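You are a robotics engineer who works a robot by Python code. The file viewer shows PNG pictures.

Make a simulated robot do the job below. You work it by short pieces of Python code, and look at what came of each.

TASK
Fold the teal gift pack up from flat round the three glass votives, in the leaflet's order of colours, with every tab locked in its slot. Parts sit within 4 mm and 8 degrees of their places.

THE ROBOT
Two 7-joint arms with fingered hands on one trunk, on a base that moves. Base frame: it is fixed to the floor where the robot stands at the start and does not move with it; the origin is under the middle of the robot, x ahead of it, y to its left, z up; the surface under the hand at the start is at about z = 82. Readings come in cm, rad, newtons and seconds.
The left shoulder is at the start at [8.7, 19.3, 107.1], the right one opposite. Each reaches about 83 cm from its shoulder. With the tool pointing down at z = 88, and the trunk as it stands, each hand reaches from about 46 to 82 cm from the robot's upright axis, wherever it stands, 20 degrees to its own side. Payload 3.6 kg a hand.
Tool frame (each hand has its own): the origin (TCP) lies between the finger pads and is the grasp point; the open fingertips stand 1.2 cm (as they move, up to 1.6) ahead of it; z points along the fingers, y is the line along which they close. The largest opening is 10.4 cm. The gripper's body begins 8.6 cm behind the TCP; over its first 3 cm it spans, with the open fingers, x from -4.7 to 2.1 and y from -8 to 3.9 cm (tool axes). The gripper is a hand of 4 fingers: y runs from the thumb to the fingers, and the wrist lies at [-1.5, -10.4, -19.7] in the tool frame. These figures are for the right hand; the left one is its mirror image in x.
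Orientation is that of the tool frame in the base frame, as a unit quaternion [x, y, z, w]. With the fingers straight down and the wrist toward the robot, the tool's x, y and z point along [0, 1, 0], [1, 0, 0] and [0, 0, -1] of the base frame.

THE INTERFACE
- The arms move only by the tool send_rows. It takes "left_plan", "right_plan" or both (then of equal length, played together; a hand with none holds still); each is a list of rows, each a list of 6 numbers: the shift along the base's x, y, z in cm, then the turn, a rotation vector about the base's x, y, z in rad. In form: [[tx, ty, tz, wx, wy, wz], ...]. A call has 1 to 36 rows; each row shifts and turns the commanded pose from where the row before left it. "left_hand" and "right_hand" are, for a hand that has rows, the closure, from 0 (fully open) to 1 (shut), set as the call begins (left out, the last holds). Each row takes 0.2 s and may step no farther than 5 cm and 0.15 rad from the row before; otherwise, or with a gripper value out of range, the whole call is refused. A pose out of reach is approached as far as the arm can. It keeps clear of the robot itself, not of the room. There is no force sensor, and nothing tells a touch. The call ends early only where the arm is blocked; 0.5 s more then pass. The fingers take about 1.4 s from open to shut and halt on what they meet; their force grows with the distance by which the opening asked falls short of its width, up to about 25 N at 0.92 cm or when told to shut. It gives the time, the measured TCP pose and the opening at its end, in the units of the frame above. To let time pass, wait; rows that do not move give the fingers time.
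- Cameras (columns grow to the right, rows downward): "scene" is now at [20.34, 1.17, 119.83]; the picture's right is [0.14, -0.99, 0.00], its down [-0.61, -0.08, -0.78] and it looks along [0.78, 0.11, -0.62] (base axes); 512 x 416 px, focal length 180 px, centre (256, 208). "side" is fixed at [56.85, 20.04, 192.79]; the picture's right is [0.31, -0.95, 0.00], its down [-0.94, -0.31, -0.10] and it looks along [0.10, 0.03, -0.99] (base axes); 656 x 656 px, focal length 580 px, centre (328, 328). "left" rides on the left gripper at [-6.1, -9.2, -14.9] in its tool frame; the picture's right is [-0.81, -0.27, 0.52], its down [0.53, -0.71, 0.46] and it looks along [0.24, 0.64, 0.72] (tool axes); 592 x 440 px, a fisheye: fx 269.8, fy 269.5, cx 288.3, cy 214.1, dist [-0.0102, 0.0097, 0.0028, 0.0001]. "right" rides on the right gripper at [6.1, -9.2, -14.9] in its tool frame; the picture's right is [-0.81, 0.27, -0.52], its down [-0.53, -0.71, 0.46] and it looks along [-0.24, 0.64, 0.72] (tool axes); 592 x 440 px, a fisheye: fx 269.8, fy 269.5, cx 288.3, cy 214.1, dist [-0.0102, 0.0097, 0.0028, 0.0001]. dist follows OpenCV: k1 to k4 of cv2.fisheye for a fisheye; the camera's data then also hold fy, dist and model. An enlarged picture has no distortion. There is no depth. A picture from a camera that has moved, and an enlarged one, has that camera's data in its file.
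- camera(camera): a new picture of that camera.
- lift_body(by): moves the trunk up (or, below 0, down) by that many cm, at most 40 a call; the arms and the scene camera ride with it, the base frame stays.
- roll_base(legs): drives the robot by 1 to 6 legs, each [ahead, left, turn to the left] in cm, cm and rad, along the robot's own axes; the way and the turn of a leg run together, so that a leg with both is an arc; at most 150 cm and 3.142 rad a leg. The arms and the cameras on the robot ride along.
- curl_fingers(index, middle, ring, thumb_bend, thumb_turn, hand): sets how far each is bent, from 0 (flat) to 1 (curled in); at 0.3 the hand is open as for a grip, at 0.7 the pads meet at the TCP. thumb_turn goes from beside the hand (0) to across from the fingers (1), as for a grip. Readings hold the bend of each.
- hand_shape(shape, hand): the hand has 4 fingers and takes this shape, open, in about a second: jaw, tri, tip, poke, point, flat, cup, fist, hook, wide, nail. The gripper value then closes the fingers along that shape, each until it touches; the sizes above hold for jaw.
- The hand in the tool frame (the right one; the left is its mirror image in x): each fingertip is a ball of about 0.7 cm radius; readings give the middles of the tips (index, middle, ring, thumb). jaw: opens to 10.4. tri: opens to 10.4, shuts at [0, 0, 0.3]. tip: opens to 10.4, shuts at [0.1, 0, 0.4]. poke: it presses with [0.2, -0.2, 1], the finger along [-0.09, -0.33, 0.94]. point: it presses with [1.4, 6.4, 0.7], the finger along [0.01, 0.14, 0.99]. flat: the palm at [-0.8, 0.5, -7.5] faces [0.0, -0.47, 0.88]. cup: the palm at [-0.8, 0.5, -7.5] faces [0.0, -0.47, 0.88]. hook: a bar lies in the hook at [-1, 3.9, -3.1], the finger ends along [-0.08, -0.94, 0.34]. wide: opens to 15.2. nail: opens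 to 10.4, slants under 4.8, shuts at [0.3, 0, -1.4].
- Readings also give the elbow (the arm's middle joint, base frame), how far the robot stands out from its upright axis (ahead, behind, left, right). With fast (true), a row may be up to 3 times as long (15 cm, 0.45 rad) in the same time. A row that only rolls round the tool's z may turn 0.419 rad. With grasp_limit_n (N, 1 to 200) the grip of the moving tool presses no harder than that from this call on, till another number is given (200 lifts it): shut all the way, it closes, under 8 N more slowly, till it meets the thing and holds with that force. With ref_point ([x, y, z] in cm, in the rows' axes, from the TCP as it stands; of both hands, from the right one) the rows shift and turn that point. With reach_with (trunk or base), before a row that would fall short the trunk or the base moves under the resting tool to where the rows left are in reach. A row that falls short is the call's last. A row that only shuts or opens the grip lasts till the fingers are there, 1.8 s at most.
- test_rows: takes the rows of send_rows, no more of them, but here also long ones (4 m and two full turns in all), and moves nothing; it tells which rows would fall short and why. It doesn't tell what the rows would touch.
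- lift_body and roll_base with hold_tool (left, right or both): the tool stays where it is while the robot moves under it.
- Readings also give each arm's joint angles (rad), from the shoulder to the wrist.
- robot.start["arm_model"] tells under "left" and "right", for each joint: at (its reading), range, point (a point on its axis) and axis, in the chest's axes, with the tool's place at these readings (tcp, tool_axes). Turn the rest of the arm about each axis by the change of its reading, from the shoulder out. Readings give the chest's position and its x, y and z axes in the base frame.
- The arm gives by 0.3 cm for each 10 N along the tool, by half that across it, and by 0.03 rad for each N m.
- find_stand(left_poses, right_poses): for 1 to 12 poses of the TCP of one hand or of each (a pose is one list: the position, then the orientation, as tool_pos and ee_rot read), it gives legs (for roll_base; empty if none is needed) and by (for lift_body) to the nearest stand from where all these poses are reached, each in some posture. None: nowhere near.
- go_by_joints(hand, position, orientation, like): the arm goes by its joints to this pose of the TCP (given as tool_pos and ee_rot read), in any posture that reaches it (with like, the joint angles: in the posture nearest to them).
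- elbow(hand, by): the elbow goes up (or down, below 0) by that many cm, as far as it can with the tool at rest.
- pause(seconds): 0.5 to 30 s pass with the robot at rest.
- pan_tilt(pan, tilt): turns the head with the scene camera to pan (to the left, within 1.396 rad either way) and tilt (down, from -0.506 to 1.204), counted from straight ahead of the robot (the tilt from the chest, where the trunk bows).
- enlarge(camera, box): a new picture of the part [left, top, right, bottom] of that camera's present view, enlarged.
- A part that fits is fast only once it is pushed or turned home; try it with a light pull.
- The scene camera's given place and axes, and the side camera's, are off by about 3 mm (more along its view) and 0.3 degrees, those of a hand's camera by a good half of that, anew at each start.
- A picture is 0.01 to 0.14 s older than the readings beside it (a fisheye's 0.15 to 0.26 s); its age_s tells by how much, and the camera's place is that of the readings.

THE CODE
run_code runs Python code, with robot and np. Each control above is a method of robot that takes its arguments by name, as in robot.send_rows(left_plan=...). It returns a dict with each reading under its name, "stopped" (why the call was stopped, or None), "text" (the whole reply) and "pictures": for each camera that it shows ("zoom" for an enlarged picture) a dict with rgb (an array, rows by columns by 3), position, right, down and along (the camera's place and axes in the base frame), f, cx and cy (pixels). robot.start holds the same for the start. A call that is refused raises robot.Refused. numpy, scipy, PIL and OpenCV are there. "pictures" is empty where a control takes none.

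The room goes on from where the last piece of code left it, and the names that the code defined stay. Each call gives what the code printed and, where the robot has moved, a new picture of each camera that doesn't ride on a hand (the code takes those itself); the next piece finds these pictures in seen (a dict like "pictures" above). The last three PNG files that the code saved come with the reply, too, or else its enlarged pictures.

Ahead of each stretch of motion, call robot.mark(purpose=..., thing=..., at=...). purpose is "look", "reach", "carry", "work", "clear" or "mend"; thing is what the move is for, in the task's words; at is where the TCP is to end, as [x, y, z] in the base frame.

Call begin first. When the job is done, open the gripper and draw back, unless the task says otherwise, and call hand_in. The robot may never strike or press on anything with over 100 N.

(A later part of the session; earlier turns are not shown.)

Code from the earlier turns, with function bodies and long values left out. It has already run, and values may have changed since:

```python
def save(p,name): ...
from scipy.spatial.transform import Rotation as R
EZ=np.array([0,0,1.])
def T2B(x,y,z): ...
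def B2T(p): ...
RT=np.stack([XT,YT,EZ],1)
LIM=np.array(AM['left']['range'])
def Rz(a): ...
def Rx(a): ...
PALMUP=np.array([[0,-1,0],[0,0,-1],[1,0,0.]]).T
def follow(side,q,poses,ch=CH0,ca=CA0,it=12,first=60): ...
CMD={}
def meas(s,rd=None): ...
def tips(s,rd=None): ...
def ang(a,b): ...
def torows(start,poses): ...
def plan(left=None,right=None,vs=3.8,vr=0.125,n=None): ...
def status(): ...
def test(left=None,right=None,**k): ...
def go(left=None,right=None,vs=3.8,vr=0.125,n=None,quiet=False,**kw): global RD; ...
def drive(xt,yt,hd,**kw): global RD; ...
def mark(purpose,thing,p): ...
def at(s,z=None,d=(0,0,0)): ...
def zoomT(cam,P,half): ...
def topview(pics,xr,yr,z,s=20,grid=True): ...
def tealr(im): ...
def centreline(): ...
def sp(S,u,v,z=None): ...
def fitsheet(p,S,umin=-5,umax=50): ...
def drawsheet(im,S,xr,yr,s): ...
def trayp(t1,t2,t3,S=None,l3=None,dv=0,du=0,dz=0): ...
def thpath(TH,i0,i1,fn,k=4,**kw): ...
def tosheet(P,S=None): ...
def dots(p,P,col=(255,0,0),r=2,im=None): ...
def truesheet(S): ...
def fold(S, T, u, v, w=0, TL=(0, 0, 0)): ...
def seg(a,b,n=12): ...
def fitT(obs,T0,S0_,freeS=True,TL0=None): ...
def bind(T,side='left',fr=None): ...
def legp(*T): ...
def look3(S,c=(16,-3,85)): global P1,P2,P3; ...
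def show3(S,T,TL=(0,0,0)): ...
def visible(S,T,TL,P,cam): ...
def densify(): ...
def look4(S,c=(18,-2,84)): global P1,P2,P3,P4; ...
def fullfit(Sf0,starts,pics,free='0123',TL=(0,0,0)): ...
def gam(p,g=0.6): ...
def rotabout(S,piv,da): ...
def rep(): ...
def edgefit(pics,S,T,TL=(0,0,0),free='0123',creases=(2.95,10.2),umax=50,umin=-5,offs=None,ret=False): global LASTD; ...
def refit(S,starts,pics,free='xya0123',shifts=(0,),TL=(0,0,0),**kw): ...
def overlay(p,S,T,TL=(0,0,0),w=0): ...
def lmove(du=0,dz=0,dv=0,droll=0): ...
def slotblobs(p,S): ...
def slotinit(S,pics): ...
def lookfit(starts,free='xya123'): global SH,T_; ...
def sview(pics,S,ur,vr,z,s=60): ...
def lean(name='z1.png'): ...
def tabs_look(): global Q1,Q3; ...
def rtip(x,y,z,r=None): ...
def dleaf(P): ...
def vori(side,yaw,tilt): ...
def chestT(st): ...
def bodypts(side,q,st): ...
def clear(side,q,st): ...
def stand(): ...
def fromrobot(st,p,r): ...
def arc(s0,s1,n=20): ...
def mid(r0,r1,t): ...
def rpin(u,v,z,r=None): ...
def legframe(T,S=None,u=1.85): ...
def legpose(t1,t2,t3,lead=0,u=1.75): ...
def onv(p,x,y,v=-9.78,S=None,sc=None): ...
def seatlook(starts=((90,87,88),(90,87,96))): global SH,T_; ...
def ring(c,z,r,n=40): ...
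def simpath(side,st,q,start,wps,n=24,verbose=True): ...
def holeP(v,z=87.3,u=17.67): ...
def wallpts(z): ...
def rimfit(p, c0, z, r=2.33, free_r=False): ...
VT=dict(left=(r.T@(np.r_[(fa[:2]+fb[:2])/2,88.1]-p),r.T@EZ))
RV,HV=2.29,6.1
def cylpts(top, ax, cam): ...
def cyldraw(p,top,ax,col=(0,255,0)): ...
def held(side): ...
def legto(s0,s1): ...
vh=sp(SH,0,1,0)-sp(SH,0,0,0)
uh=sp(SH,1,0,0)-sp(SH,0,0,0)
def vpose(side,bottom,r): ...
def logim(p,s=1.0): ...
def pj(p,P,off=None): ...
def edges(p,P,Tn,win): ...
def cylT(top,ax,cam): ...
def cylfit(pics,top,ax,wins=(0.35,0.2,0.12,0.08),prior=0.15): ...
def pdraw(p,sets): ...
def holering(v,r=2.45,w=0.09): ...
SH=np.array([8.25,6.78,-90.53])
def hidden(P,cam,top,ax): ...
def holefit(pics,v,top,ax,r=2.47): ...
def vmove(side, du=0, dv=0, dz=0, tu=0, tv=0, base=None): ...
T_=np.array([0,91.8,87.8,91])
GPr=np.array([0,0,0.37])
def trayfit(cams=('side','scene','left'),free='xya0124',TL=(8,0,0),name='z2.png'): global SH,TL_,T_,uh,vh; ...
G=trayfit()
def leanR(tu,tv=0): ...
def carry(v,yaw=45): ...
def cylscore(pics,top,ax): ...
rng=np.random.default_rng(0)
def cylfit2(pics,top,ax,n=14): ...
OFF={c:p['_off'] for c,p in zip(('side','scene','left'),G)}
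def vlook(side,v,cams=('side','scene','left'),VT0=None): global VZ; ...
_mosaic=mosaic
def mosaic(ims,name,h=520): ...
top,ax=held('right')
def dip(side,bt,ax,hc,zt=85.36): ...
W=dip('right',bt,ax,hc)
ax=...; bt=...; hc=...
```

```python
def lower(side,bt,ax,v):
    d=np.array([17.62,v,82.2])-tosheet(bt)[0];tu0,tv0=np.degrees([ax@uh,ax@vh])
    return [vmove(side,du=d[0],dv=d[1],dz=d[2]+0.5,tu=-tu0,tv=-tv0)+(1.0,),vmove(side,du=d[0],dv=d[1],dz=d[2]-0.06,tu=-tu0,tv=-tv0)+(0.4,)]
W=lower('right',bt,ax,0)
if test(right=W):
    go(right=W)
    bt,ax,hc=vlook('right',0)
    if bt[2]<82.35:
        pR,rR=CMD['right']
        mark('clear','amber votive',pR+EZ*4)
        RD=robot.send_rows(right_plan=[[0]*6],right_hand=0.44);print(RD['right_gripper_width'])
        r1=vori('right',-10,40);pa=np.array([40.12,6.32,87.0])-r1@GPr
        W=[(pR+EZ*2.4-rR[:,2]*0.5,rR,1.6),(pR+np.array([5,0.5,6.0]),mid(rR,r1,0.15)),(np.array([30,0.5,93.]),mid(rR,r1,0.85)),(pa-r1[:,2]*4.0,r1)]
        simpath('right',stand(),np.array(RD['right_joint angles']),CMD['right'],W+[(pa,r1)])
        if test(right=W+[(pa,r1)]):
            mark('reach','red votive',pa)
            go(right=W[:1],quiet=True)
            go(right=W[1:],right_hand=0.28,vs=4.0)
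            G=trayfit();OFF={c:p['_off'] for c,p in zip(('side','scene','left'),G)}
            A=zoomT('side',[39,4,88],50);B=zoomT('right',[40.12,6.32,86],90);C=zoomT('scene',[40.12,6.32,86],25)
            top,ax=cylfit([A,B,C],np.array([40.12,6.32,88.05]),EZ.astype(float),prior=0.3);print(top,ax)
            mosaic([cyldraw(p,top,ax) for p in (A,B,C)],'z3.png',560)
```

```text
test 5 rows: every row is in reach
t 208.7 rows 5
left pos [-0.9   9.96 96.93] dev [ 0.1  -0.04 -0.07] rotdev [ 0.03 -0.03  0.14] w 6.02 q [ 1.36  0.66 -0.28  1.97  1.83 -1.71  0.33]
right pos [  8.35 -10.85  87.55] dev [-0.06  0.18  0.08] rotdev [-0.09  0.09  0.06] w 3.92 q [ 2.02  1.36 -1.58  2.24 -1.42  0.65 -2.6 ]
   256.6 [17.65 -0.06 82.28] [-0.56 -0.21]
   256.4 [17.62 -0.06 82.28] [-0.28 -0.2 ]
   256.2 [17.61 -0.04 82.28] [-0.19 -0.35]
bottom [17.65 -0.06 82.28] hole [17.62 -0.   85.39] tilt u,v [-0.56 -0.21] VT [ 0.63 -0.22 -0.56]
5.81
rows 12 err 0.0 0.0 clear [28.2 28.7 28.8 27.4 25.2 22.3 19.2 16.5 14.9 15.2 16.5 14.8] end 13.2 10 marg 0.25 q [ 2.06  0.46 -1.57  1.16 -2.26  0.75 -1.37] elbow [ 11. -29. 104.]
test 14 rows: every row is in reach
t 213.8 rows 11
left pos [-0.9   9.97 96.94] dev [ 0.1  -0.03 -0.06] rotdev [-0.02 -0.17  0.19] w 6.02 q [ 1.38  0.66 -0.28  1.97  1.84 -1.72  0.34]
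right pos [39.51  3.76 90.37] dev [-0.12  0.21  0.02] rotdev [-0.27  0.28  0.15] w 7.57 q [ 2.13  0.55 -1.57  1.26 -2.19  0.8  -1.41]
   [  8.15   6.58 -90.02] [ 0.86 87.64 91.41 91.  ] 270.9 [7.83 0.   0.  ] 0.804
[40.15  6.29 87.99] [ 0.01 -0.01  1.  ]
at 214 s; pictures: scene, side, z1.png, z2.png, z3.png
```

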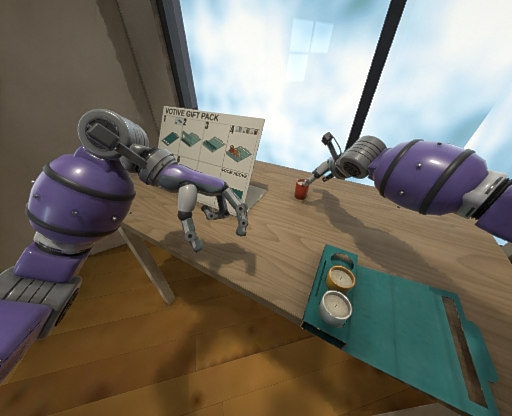

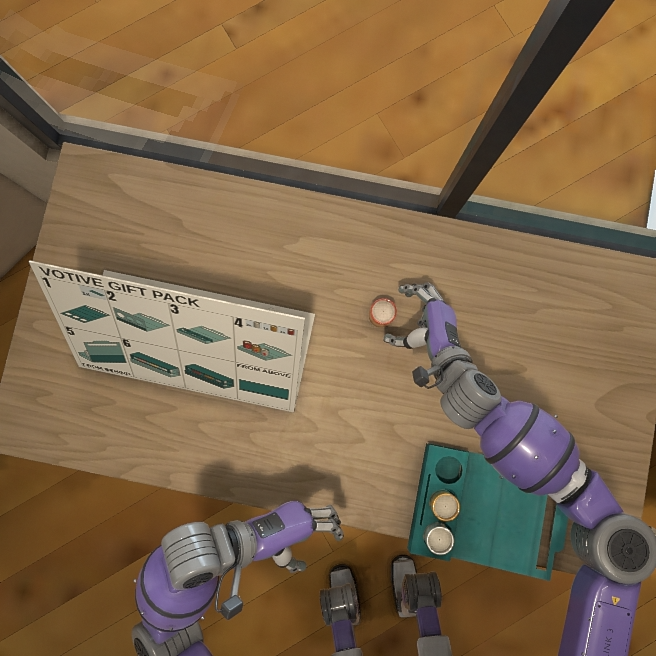

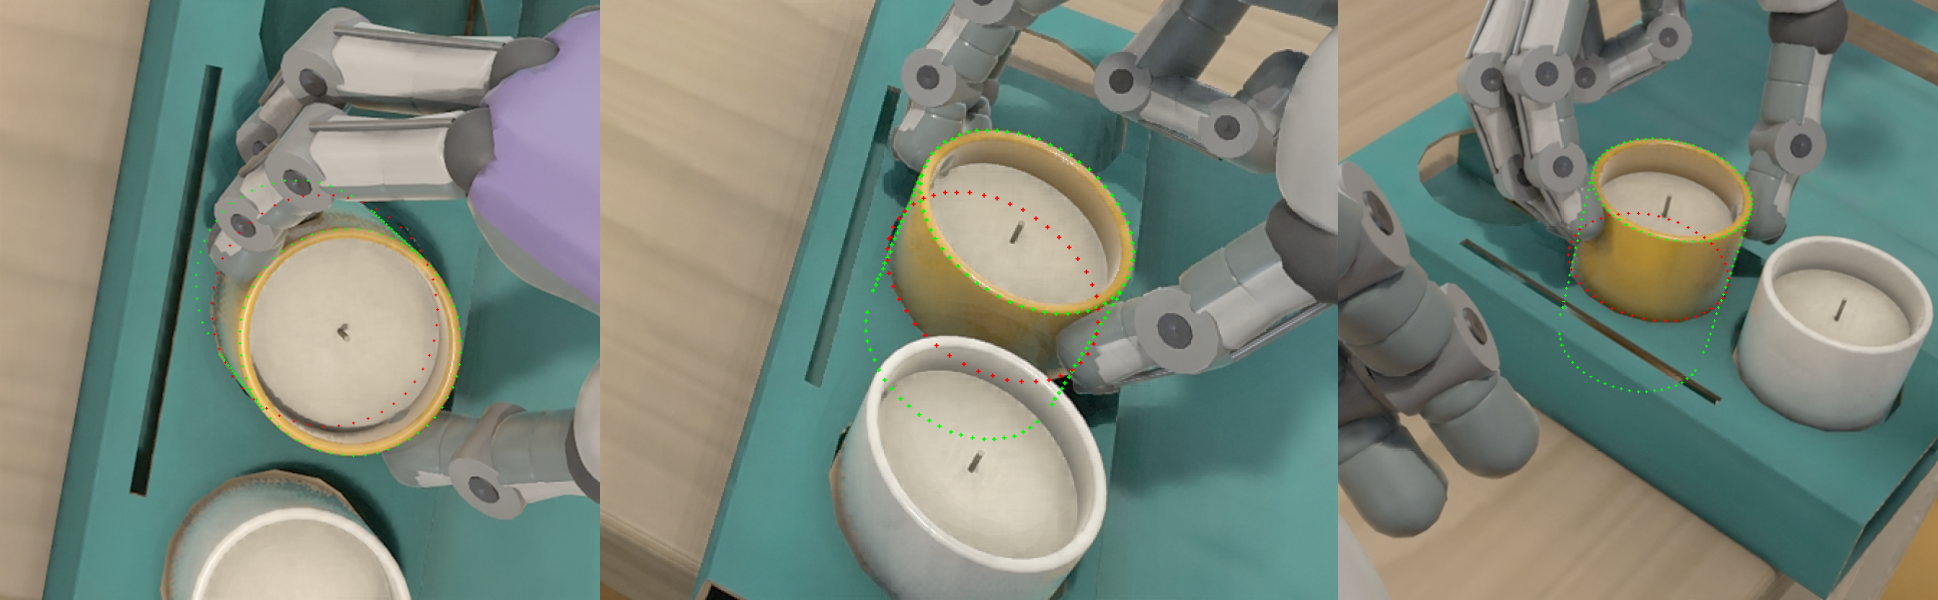

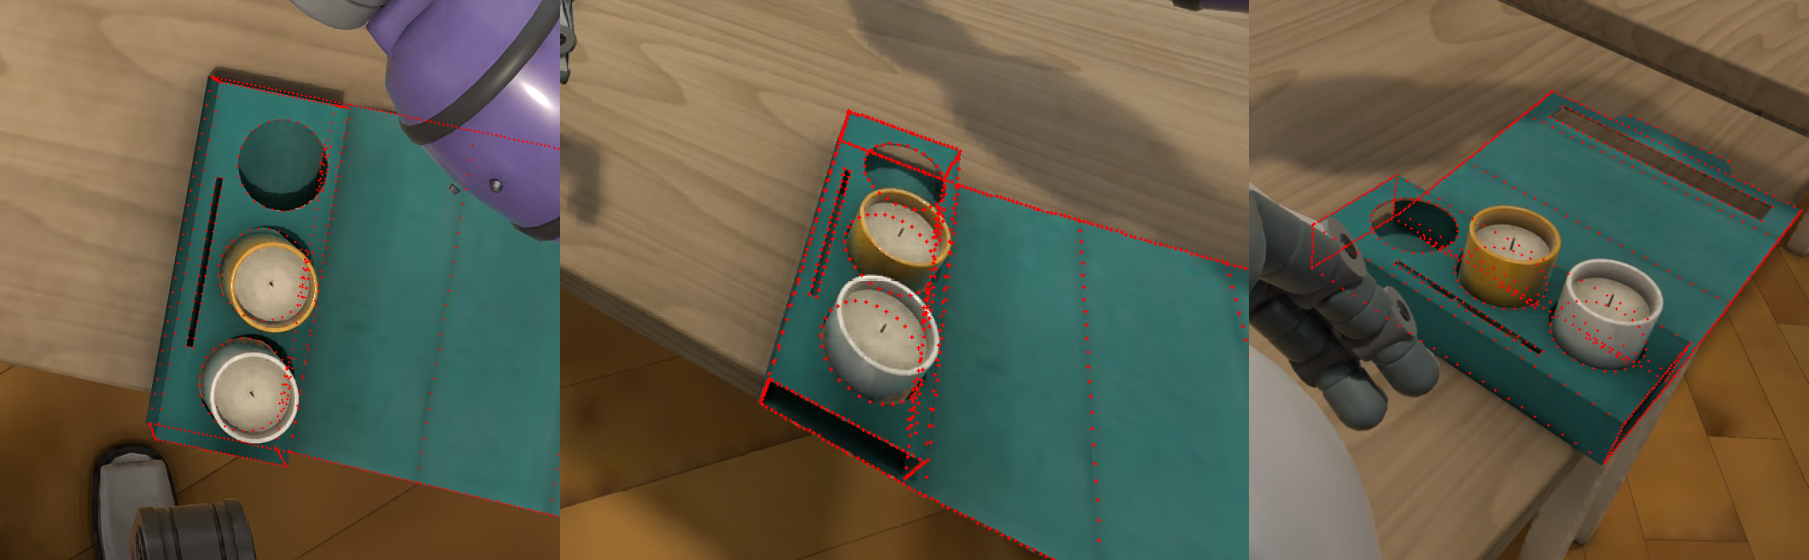

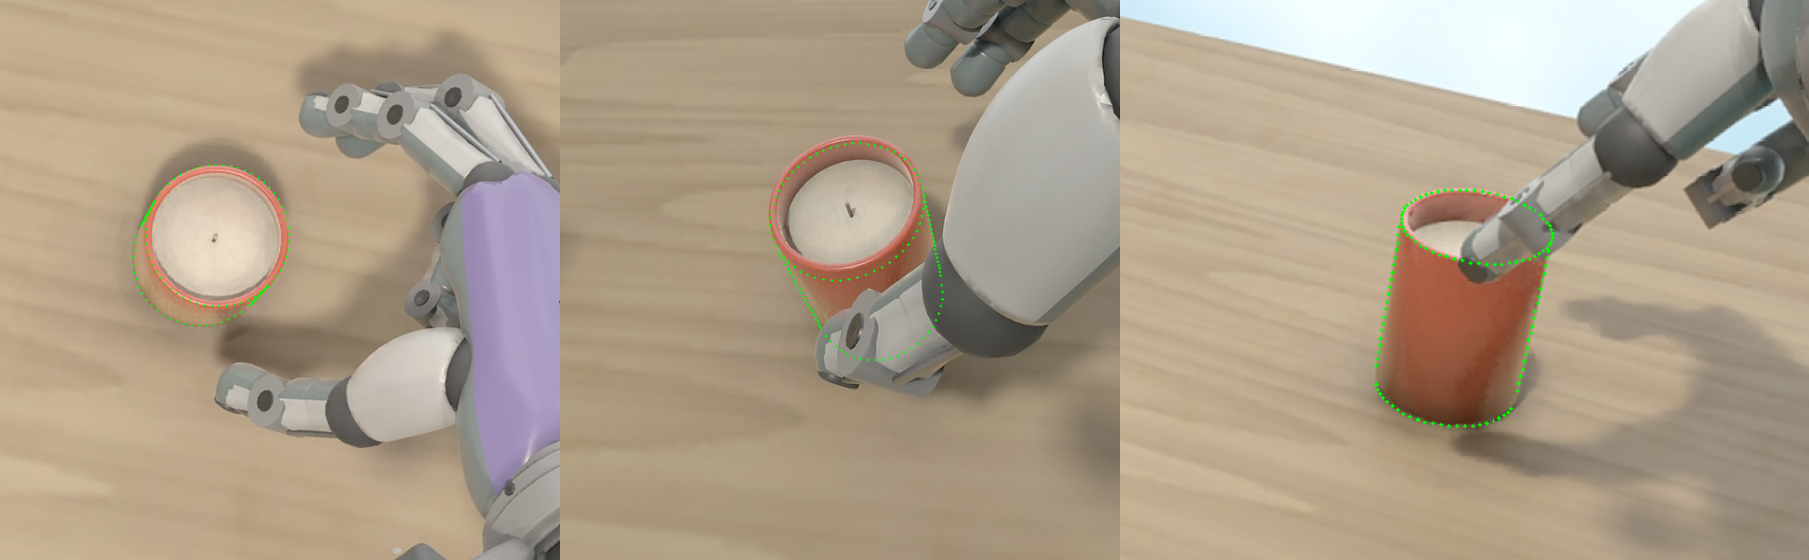

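```python
SH=np.array([8.17,6.70,-90.06]);T_=np.array([0.3,90.6,89,91]);vh=sp(SH,0,1,0)-sp(SH,0,0,0);uh=sp(SH,1,0,0)-sp(SH,0,0,0)
pa=np.array([40.17,6.27,87.0])-r1@GPr
go(right=[(pa,r1,1.6)],quiet=True)
RD=robot.send_rows(right_plan=[[0]*6],right_hand=1.0,grasp_limit_n=14);status();print(tips('right'))
A=zoomT('side',[39.5,5,88],45);B=zoomT('right',[40.12,6.32,86],80);C=zoomT('scene',[40.12,6.32,86],25)
top,ax=cylfit([A,B,C],np.array([40.12,6.3,88.05]),EZ.astype(float),prior=0.3);print(top,ax)
p,r=meas('right');VT['right']=(r.T@(np.r_[top[:2],88.1]-p),r.T@EZ);zgrasp=p[2];print(VT['right'])
mosaic([cyldraw(p,top,ax) for p in (A,B,C)],'z2.png',560)
W=carry(6)
if 3.6<RD['right_gripper_width']<4.7 and test(right=W):
    mark('carry','red votive into the far hole of the teal gift pack',vpose('right',sp(SH,17.62,6,82.2),vori('right',45,40))[0])
    go(right=W,vs=4.0)
    bt,ax,hc=vlook('right',6)
```

```text
left pos [-0.9   9.97 96.92] dev [ 0.1  -0.03 -0.08] rotdev [-0.07  0.2   0.16] w 6.02 q [ 1.38  0.66 -0.28  1.97  1.84 -1.72  0.34]
right pos [40.23  6.17 87.37] dev [0.1  0.13 0.09] rotdev [-0.26  0.21 -0.13] w 4.18 q [ 2.08  0.45 -1.58  1.14 -2.23  0.75 -1.39]
[[42.9   6.61 87.57]
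 [42.71  5.3  86.69]
 [38.55  0.73 90.18]
 [37.38  6.87 87.12]]
[40.07  6.28 87.95] [ 0.01 -0.01  1.  ]
(array([ 0.53, -0.18, -0.51]), array([ 0.64, -0.  , -0.77]))
test 14 rows: every row is in reach
t 220.1 rows 14
left pos [-0.9   9.97 96.93] dev [ 0.1  -0.03 -0.07] rotdev [-0.07  0.2   0.16] w 6.02 q [ 1.38  0.66 -0.28  1.97  1.83 -1.72  0.34]
right pos [ 14.46 -10.64  91.53] dev [ 0.11 -0.04 -0.06] rotdev [0.02 0.06 0.13] w 3.98 q [ 2.06  1.23 -1.43  1.99 -1.24  0.88 -2.7 ]
   293.3 [17.46  6.05 86.19] [-1.7   1.28]
   292.8 [17.46  6.05 86.19] [-1.7   1.25]
   288.3 [17.49  6.08 86.17] [-1.87  1.16]
hole shift [-0.02  0.01 -0.01] [26, 26]
bottom [17.46  6.05 86.19] hole [17.61  5.98 85.38] tilt u,v [-1.7   1.28] VT [ 0.54 -0.1  -0.54]
at 220 s; pictures: scene, side, z2.png, z1.png
```

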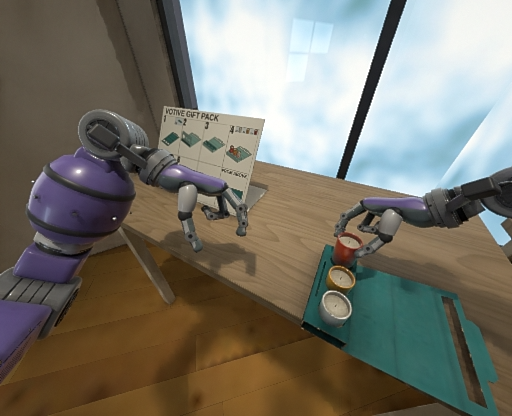

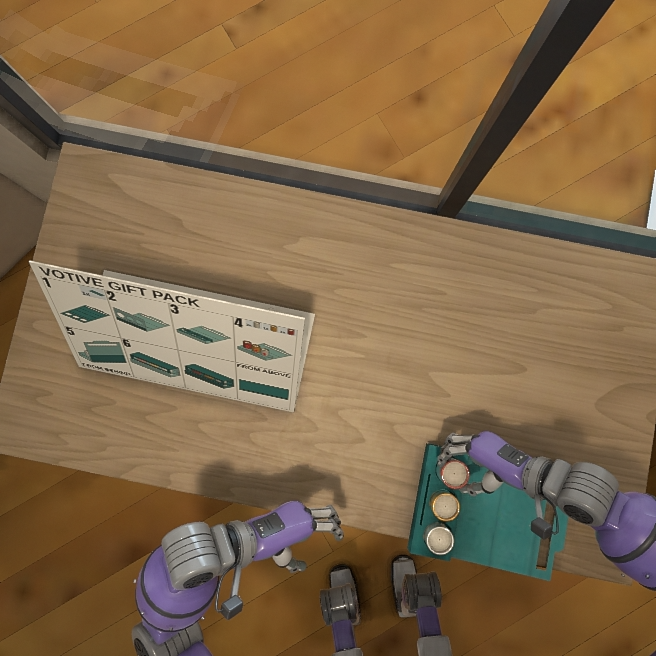

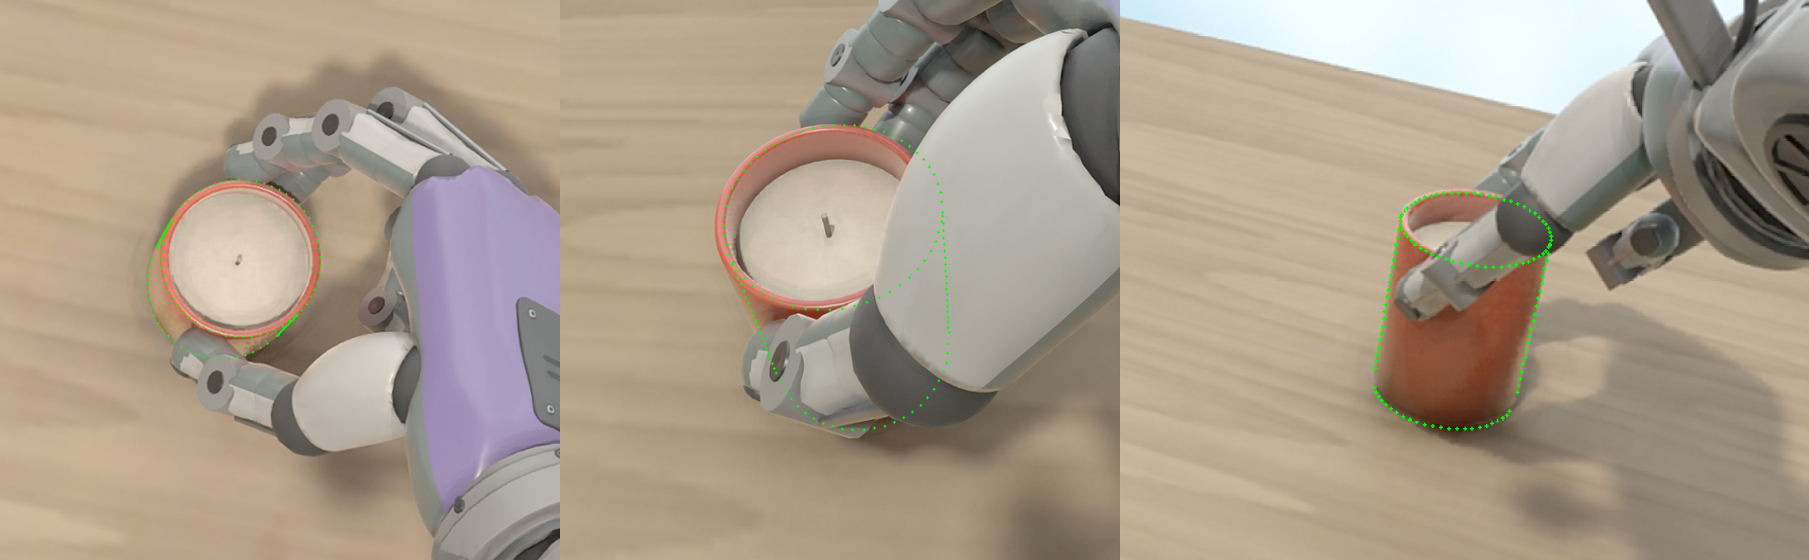

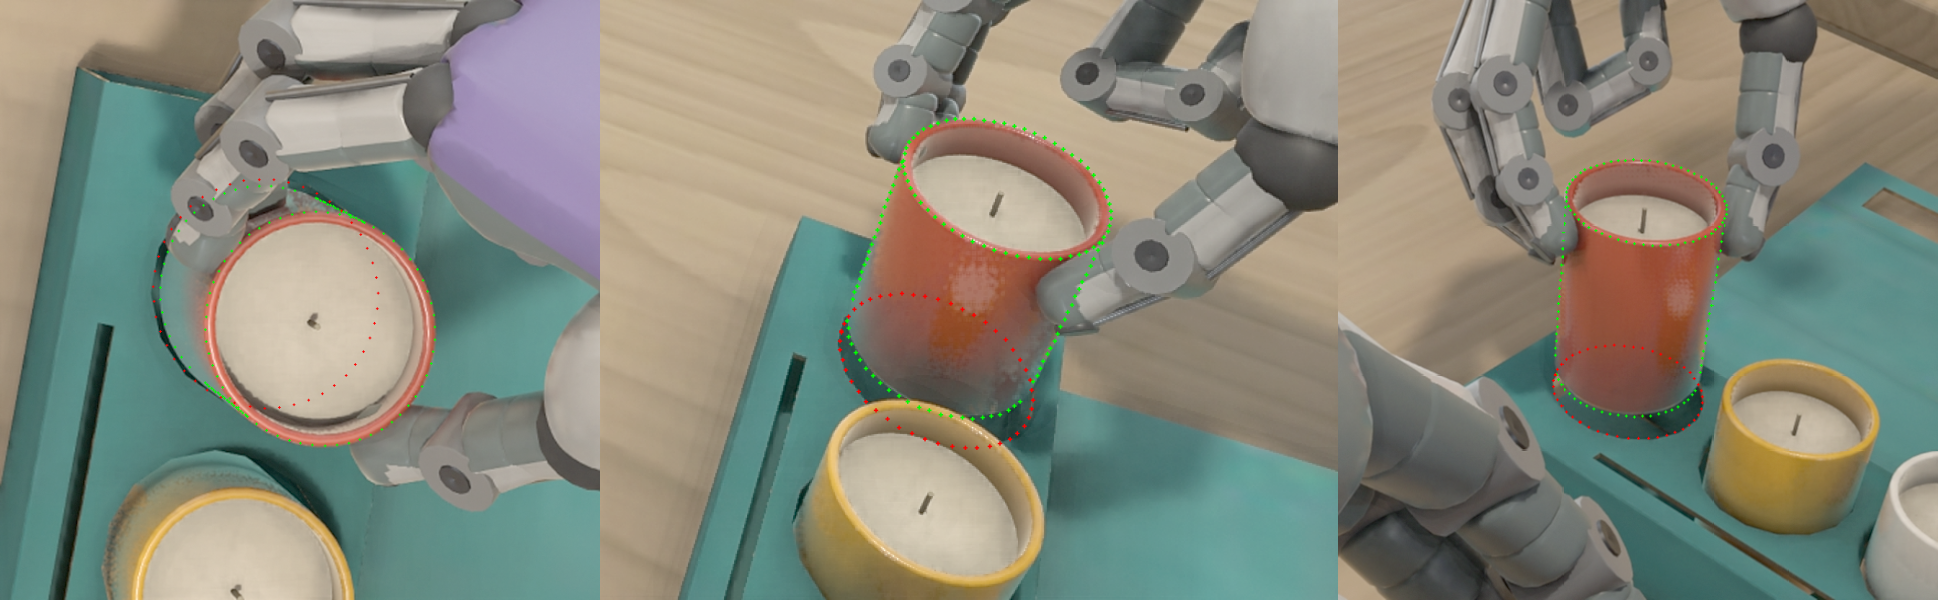

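```python
W=dip('right',bt,ax,hc)
if test(right=W,vr=0.04):
    go(right=W,vr=0.04)
    bt,ax,hc=vlook('right',6)
    if bt[2]<85.0 and abs(ax@EZ)>0.998:
        go(right=lower('right',bt,ax,6))
        bt,ax,hc=vlook('right',6)
```

```text
test 7 rows: every row is in reach
t 221.9 rows 7
left pos [-0.89  9.96 96.92] dev [ 0.11 -0.04 -0.08] rotdev [-0.07  0.2   0.16] w 6.02 q [ 1.38  0.66 -0.28  1.97  1.83 -1.72  0.34]
right pos [ 14.16 -10.6   90.31] dev [0.   0.22 0.1 ] rotdev [ 0.16 -0.   -0.16] w 3.99 q [ 2.03  1.24 -1.43  2.02 -1.28  0.83 -2.7 ]
   263.5 [17.56  5.93 84.91] [-2.73 -0.87]
   262.9 [17.55  5.93 84.89] [-2.61 -0.78]
   260.5 [17.55  5.94 84.92] [-2.65 -1.11]
bottom [17.56  5.93 84.91] hole [17.62  6.   85.39] tilt u,v [-2.73 -0.87] VT [ 0.51 -0.13 -0.48]
t 223.1 rows 5
left pos [-0.9   9.97 96.93] dev [ 0.1  -0.03 -0.07] rotdev [-0.07  0.2   0.16] w 6.02 q [ 1.38  0.66 -0.28  1.97  1.83 -1.72  0.34]
right pos [ 14.16 -11.04  87.62] dev [-0.15  0.1   0.17] rotdev [ 0.11 -0.16 -0.07] w 3.96 q [ 1.93  1.26 -1.44  2.   -1.22  0.74 -2.82]
   223.3 [17.55  5.88 82.32] [1.75 0.54]
   223.3 [17.53  5.89 82.31] [1.98 0.44]
   222.0 [17.51  5.89 82.28] [2.14 0.56]
bottom [17.55  5.88 82.32] hole [17.62  6.   85.39] tilt u,v [1.75 0.54] VT [ 0.52 -0.06 -0.6 ]
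at 223 s; pictures: scene, side, z1.png
```

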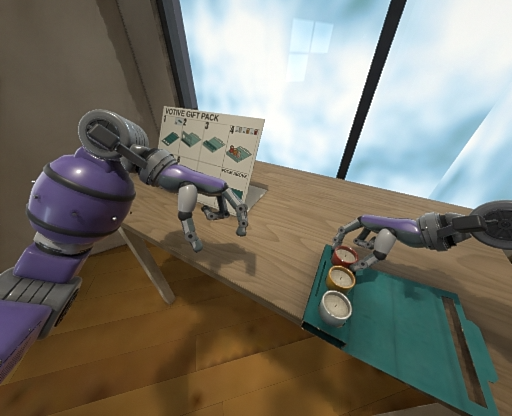

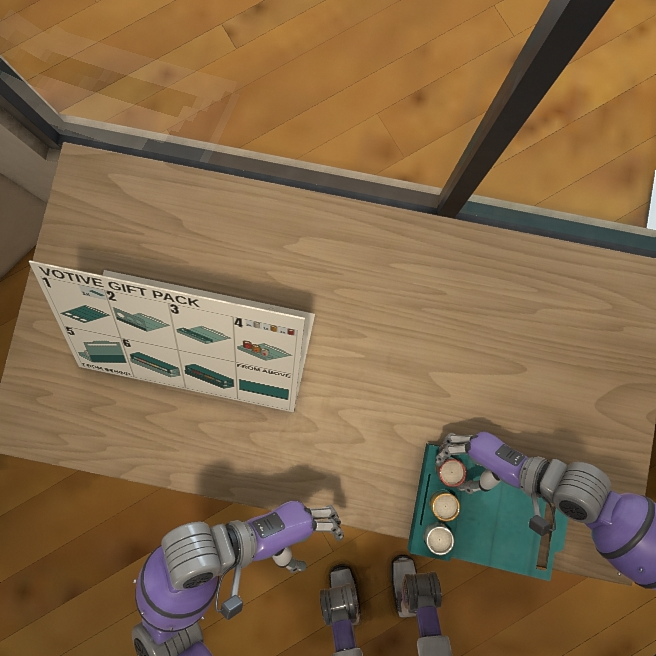

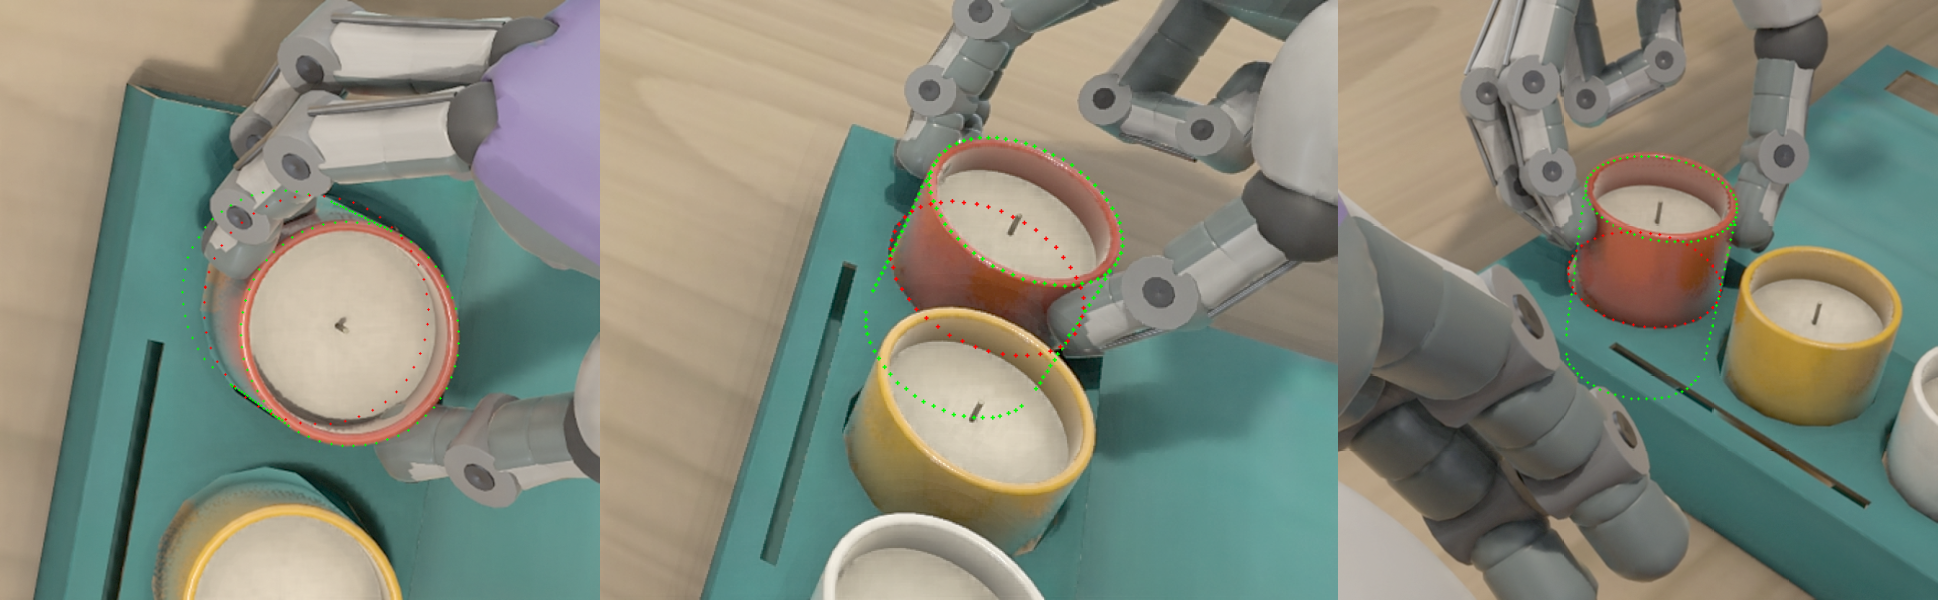

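```python
pR,rR=CMD['right']
mark('clear','red votive',pR+EZ*8)
RD=robot.send_rows(right_plan=[[0]*6],right_hand=0.44)
go(right=[(pR+EZ*2.4-rR[:,2]*0.5,rR,1.6),(pR+np.array([0.5,-6,8.0]),mid(rR,vori('right',20,40),0.5))])
G=trayfit()
print(LIM)
VGL=-9.25;UP=37.25
def lidpose(b,l,f,lead=0,u=None,v=None):
    P=fold(SH,T_,[UP if u is None else u],[VGL if v is None else v],0,(b,l,f))[0]
    return P,Rz(SH[2]+90)@Rx(-(b+l+f+lead))@PALMUP
LP=[(8,0,0,0),(32,26,26,10),(62,28,30,12),(92,30,32,12),(82,50,75,14),(78,66,98,14),(86,82,96,12),(90,90,90,15)]
for t in LP: print(t,tosheet(lidpose(*t)[0])[0],'tab',tosheet(fold(SH,T_,[40.7],[0],0,t[:3]))[0])
poses=thpath(LP,0,len(LP)-1,lidpose,k=4)
qm=np.array([1.62,0.55,-1.7,1.92,-1.06,-0.52,0.55]);qf=qm+np.array([0,0,0,0,np.pi,1.04,-np.pi])
for nm,q0 in (('plain',qm),('flipped',qf)):
    ch,ca=chestT((-53,4,-21));res=follow('right',q0,poses[::-1],ch,ca)
    print(nm,max(o[1] for o in res),max(o[2] for o in res));print(np.array([o[0] for o in res[::4]]))
```

```text
t 226.0 rows 5
left pos [-0.9   9.97 96.91] dev [ 0.1  -0.03 -0.09] rotdev [-0.07  0.2   0.16] w 6.02 q [ 1.38  0.66 -0.28  1.97  1.83 -1.72  0.34]
right pos [ 14.84 -17.1   95.47] dev [0.04 0.05 0.02] rotdev [-0.11 -0.21 -0.06] w 5.73 q [ 2.03  1.5  -1.32  2.11 -1.2   0.83 -2.62]
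   [  8.15   6.39 -90.01] [ 2.03 82.73 94.98 91.  ] 270.7 [7.95 0.   0.  ] 0.742
[[-1.15  2.97]
 [-0.4   2.57]
 [-2.57  2.57]
 [ 0.03  2.51]
 [-2.86  2.86]
 [-2.01  2.01]
 [-3.    3.  ]]
(8, 0, 0, 0) [37.1  -9.25 84.3 ] tab [40.51 -0.   84.78]
(32, 26, 26, 10) [31.33 -9.25 93.53] tab [31.69 -0.   96.96]
(62, 28, 30, 12) [23.89 -9.25 96.87] tab [22.16 -0.   99.85]
(92, 30, 32, 12) [15.91 -9.25 95.88] tab [12.81  0.   97.39]
(82, 50, 75, 14) [16.13 -9.25 93.58] tab [13.06 -0.   92.02]
(78, 66, 98, 14) [16.3  -9.25 91.67] tab [14.68  0.   88.63]
(86, 82, 96, 12) [14.72 -9.25 88.89] tab [14.36  0.   85.46]
(90, 90, 90, 15) [14.25 -9.25 87.4 ] tab [14.25 -0.   83.95]
plain 1.2902956292298098 0.06389911877169636
[[ 1.61  0.68 -1.49  2.11 -0.17 -0.44 -0.52]
 [ 1.44  0.69 -1.3   2.11 -0.12 -0.35 -0.54]
 [ 1.18  0.64 -0.99  2.09 -0.13 -0.15 -0.41]
 [ 0.81  0.32 -0.64  2.01 -0.09  0.09 -0.3 ]
 [ 0.54 -0.21 -0.49  1.94  0.42  0.29 -0.45]
 [ 0.66 -0.06 -0.55  2.04  1.59  0.62 -1.  ]
 [ 0.78  0.1  -0.55  2.11  2.16  1.04 -0.77]]
flipped 1.2931423896080274 0.06403592889595973
[[ 2.29  0.49 -2.28  2.11  2.4   0.76 -2.62]
 [ 2.17  0.6  -2.14  2.11  2.29  0.69 -2.52]
 [ 1.83  0.75 -1.76  2.09  2.    0.56 -2.22]
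 [ 1.36  0.65 -1.33  2.01  1.61  0.64 -1.67]
 [ 1.    0.28 -1.05  1.94  1.52  0.92 -1.17]
 [ 0.86  0.19 -0.79  2.04  1.75  0.96 -0.95]
 [ 0.79  0.12 -0.57  2.11  2.16  1.07 -0.75]]
at 226 s; pictures: scene, side, z2.png
```

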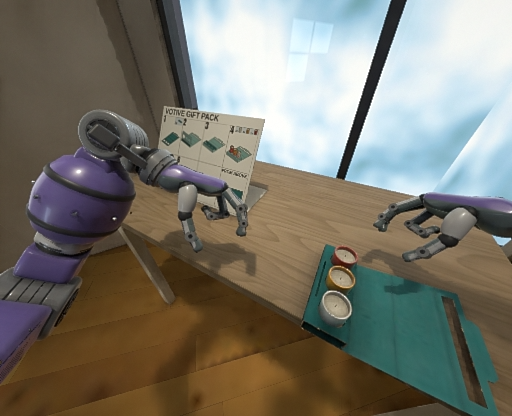

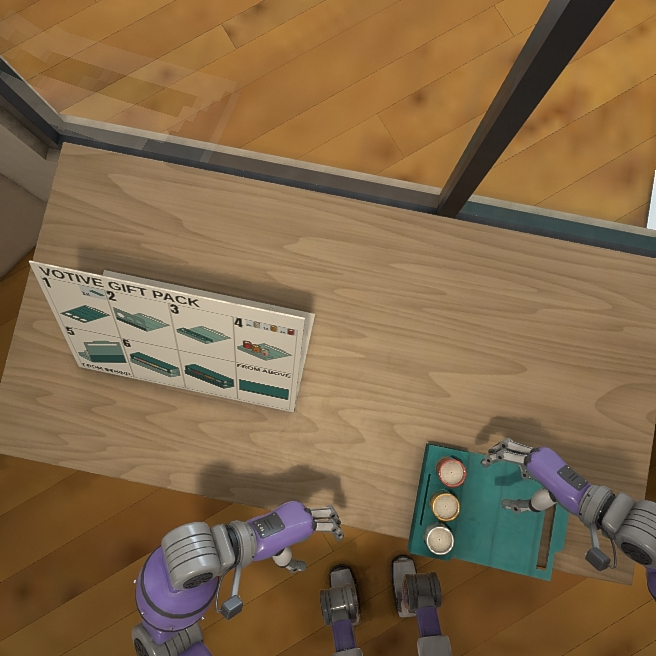

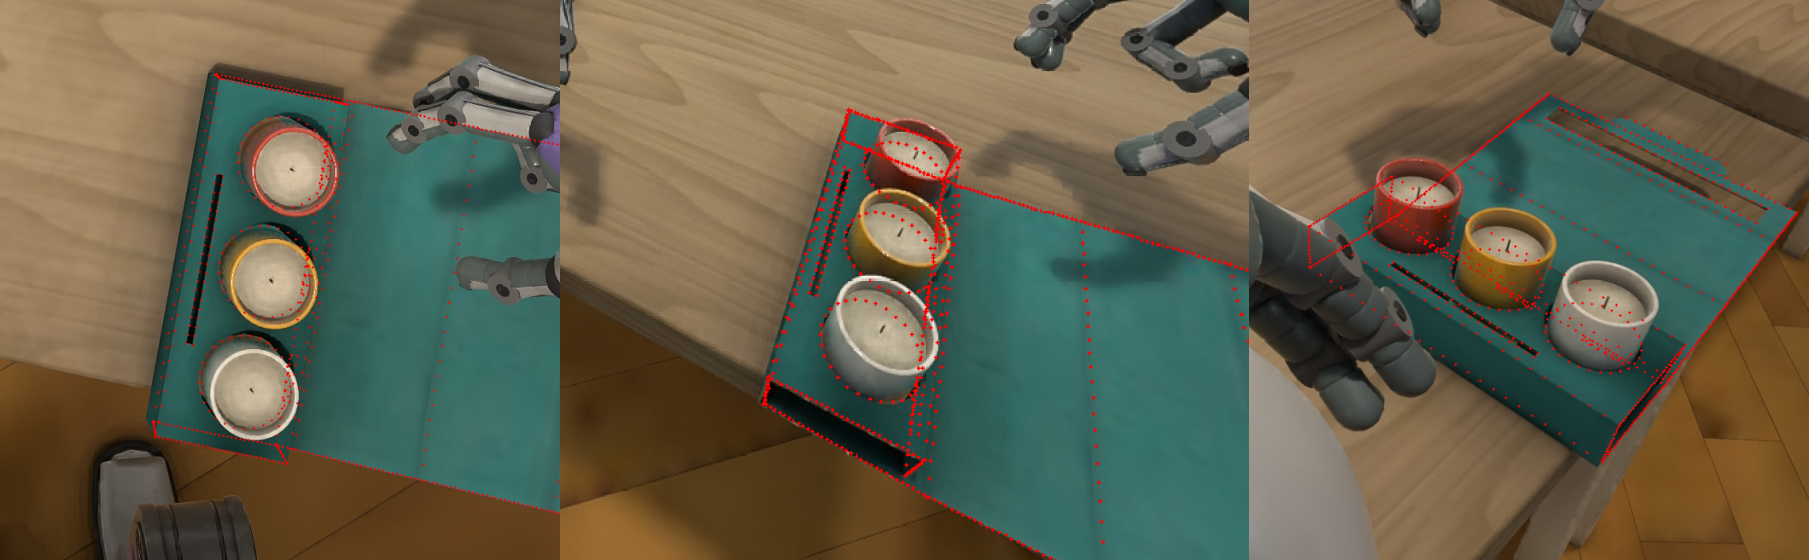

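```python
SH=np.array([8.17,6.70,-90.06]);T_=np.array([0.0,91.3,88.5,91]);TL_=np.array([7.9,0,0])
vh=sp(SH,0,1,0)-sp(SH,0,0,0);uh=sp(SH,1,0,0)-sp(SH,0,0,0)
A=zoomT('scene',sp(SH,17.5,-9.7,83.7),34);B=zoomT('left',sp(SH,16,-8,83.7),36);C=zoomT('side',sp(SH,17,7,84),36);D=zoomT('right',sp(SH,19,-6,83.7),70)
for p,c in((A,'scene'),(B,'left'),(C,'side')): p['_off']=OFF[c]
def prof(v): 
    uu=np.r_[np.linspace(-0.07,21.45,110),np.linspace(21.45,39.35,60)];return fold(SH,T_,uu,0*uu+v,0,TL_)
mosaic([pdraw(p,[(prof(-9.78),(255,0,0)),(prof(9.78),(255,0,0))]) for p in (A,B,C)],'z1.png',640)
save(dict(rgb=gam(D)),'z2.png')
```

```text
at 226 s; pictures: z1.png, z2.png
```

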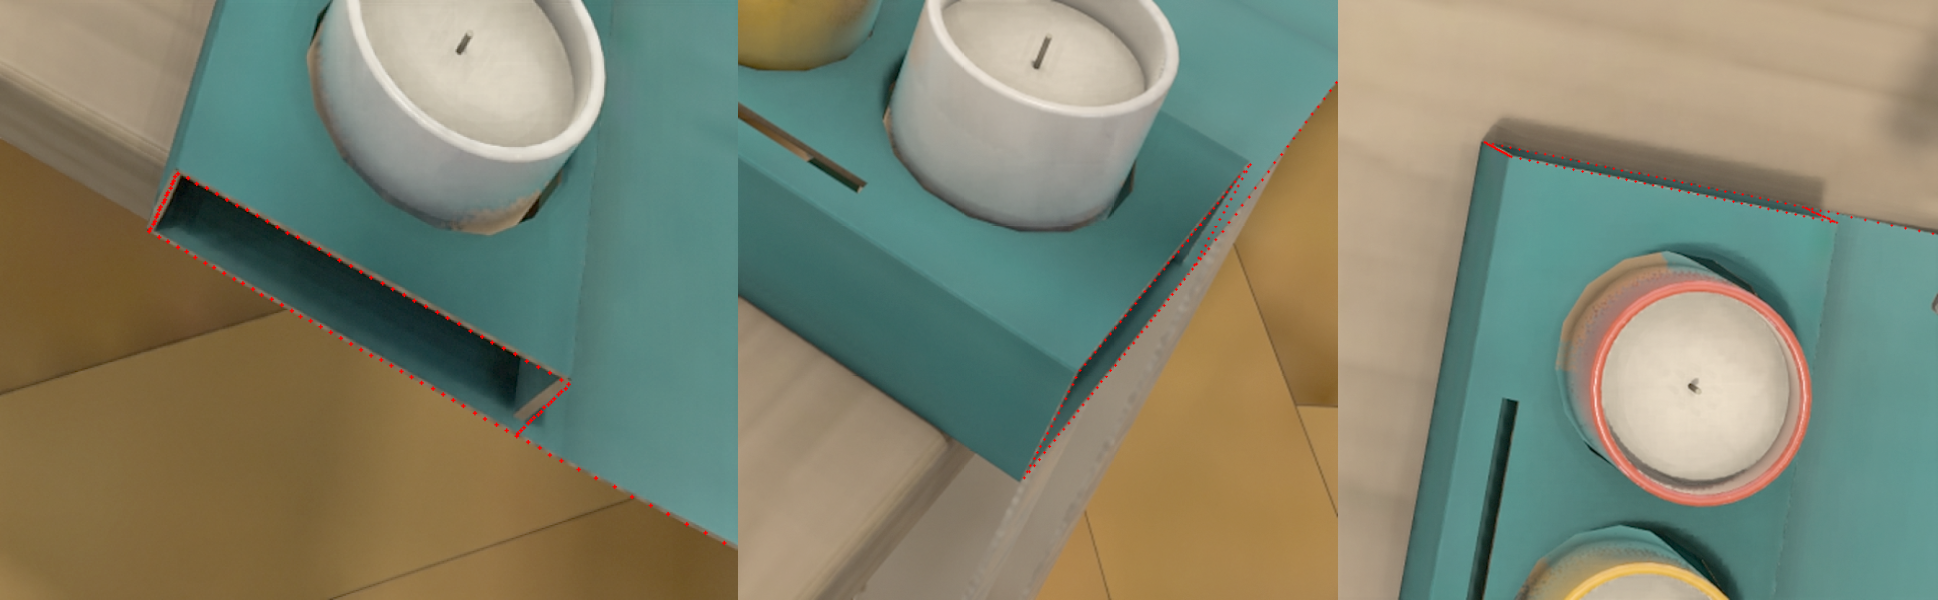

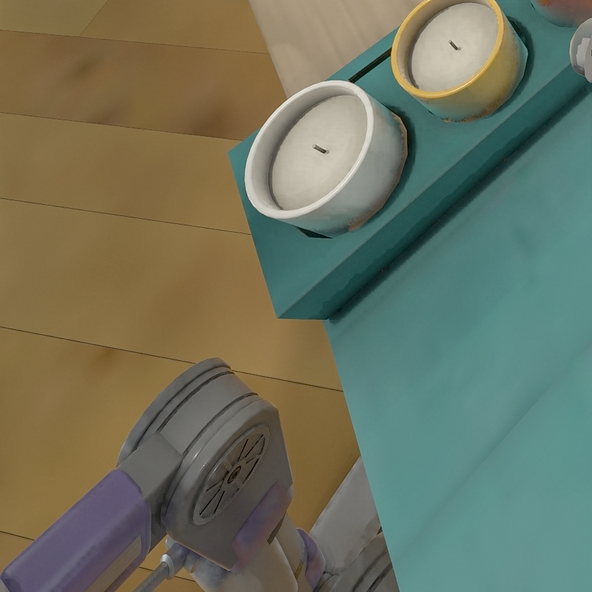

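```python
poses=thpath(LP,0,len(LP)-1,lidpose,k=4);poses=[lidpose(*LP[0])]+poses
q0=np.array([0.78,0.1,-0.55,2.11,2.16,1.04,-0.77])
out=[]
for x in (-58,-54,-50):
  for y in (-12,-6,0,6):
    for hd in (-28,-20,-10,0):
        ch,ca=chestT((x,y,hd));res=follow('right',q0,poses,ch,ca,it=16)
        Q=np.array([o[0] for o in res]);err=max(o[1] for o in res)
        marg=np.minimum(Q-LIM[:,0],LIM[:,1]-Q).min(0)
        out.append((x,y,hd,err,Q[:,1].min(),Q[:,3].min(),Q[:,3].max(),marg.min(),np.abs(np.diff(Q,axis=0)).max(),np.abs(Q[:,5]).min()))
for o in out: 
    if o[3]<0.3: print(np.round(o,2))
fs=robot.find_stand(right_poses=[list(map(float,np.r_[T2B(*p),R.from_matrix(RT@r).as_quat()])) for p,r in poses[::4]])
print(fs['text'])
```

```text
[-50.   -12.   -20.     0.16  -0.13   1.75   2.26   0.     0.4    0.52]
[-50.   -12.   -10.     0.28  -0.08   1.87   2.39   0.     0.42   0.55]
legs: [[-7.5, -7.5, 0.0]]
by: 10.0
at 226 s; pictures: scene, side
```

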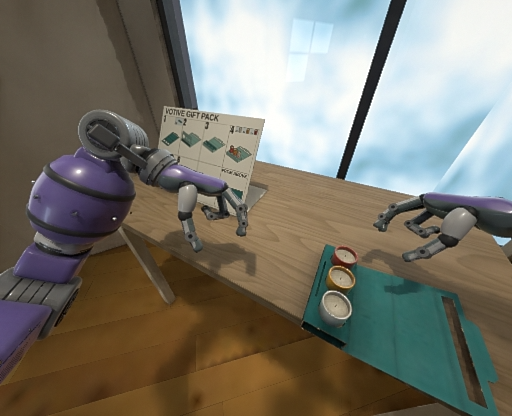

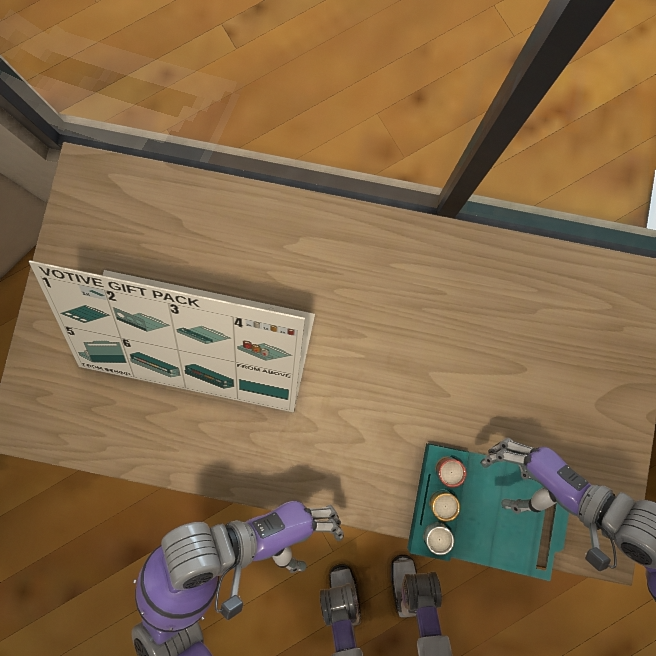

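```python
def tocur(st,p,r):
    s=stand();M=Rz(s[2]-st[2]);return np.array([s[0],s[1],0])+M@(np.array(p)-[st[0],st[1],0]),M@r
def testlong(side,poses,short_=True):
    rows=torows(CMD[side],poses);r=robot.test_rows(**{side+'_plan':rows});t=r['text']
    t=' | '.join(l for l in t.split('\n') if 'fingertips' not in l);return t[:230] if short_ else t
HS=Rx(-90)@PALMUP   # handshake
for st in [(-52.4,8,-25),(-53,4,-21),(-55,0,-15),(-56,-6,-10),(-56,-12,0)]:
    p0,r0=lidpose(*LP[0])
    pre=[(p0+np.array([-4,-3,14.]),Rx(-120)@PALMUP),(p0+np.array([-6,-1,8.]),Rx(-60)@PALMUP),(p0+np.array([-5,0,0.5]),r0)]
    path=[lidpose(*LP[0])]+thpath(LP,0,len(LP)-1,lidpose,k=2)
    print(st,testlong('right',[tocur(st,*w) for w in pre+path]))
```

```text
(-52.4, 8, -25) right hand would fall short: row 2, 3, 4, 5, 6, 7, 8, 9, 10, 11, 12, 13, 14, 15, 16, 17, 18 (row 2: the arm would meet the robot's body; short by 6.3 cm and 0.995 rad; another posture of the arm reaches the last pose; with reach_w
(-53, 4, -21) right hand would fall short: row 1, 2, 3, 4, 5, 6, 7, 8, 9, 10, 11, 12, 13, 14, 15, 16, 17, 18 (row 1: the arm would meet the robot's body; short by 0.6 cm and 0.07 rad; another posture of the arm reaches the last pose; with reach
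(-55, 0, -15) right hand would fall short: row 1, 2, 3, 4, 5, 6, 7, 8, 9, 10, 11, 12, 13, 14, 15, 16, 17, 18 (row 1: the arm would meet the robot's body; short by 1.5 cm and 0.192 rad; another posture of the arm reaches the last pose; with reac
(-56, -6, -10) right hand would fall short: row 1, 2, 3, 4, 5, 6, 7, 8, 9, 10, 11, 12, 13, 14, 15, 16, 17, 18 (row 1: joint 4 at its end (1 is at the shoulder); short by 4.7 cm and 0.803 rad; another posture of the arm reaches the last pose; wit
(-56, -12, 0) right hand would fall short: row 1, 2, 3, 4, 5, 6, 7, 8, 9, 10, 11, 12, 13, 14, 15, 16, 17, 18 (row 1: joint 4 at its end (1 is at the shoulder); short by 3.6 cm and 1.117 rad; another posture of the arm reaches the last pose; wit
at 226 s; pictures: scene, side
```

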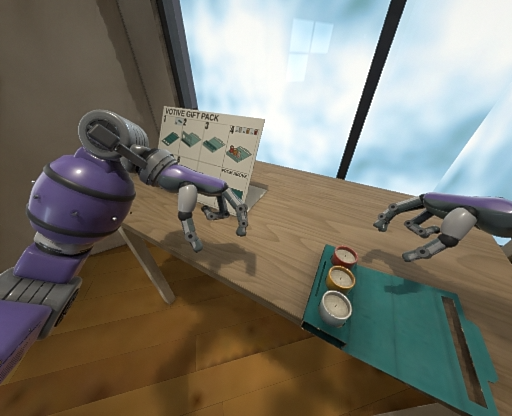

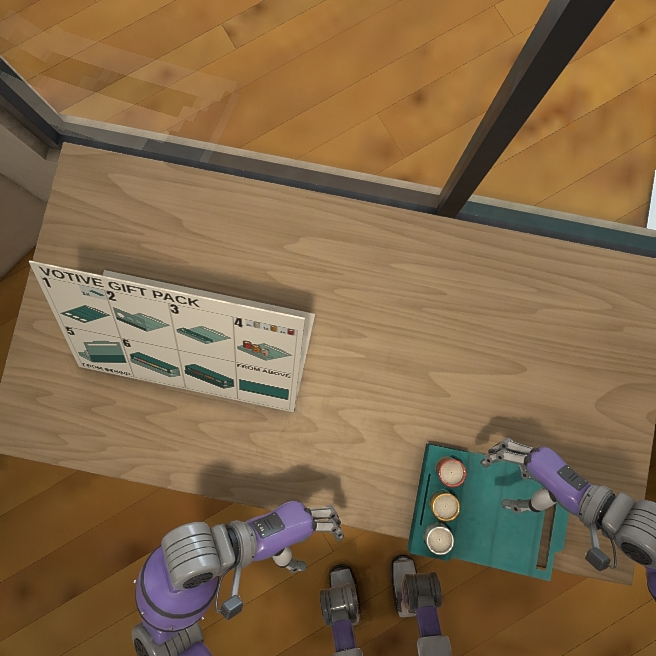

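```python
def mirror(st,p,r):
    M=Rz(-st[2]);pr=M@(np.array(p)-[st[0],st[1],0]);rr_=np.diag([1,-1,1.])@M@r@np.diag([-1,1,1.])
    return fromrobot(stand(),pr*[1,-1,1],rr_)
for st in [(-52.4,8,-25),(-56,8,-25),(-53,4,-21),(-56,2,-18),(-56,-6,-10),(-59,-4,-10),(-58,-12,0)]:
    p0,r0=lidpose(*LP[0])
    pre=[(p0+np.array([2,-5,14.]),Rx(-120)@PALMUP),(p0+np.array([-2,-3,8.]),Rx(-60)@PALMUP),(p0+np.array([-4,0,0.5]),r0)]
    path=[lidpose(*LP[0])]+thpath(LP,0,len(LP)-1,lidpose,k=2)+[lidpose(90,90,90,30)]
    print(st,testlong('left',[mirror(st,*w) for w in pre+path]))
```

```text
(-52.4, 8, -25) every row is in reach
(-56, 8, -25) every row is in reach
(-53, 4, -21) every row is in reach
(-56, 2, -18) every row is in reach
(-56, -6, -10) every row is in reach
(-59, -4, -10) every row is in reach
(-58, -12, 0) every row is in reach
at 226 s; pictures: scene, side
```

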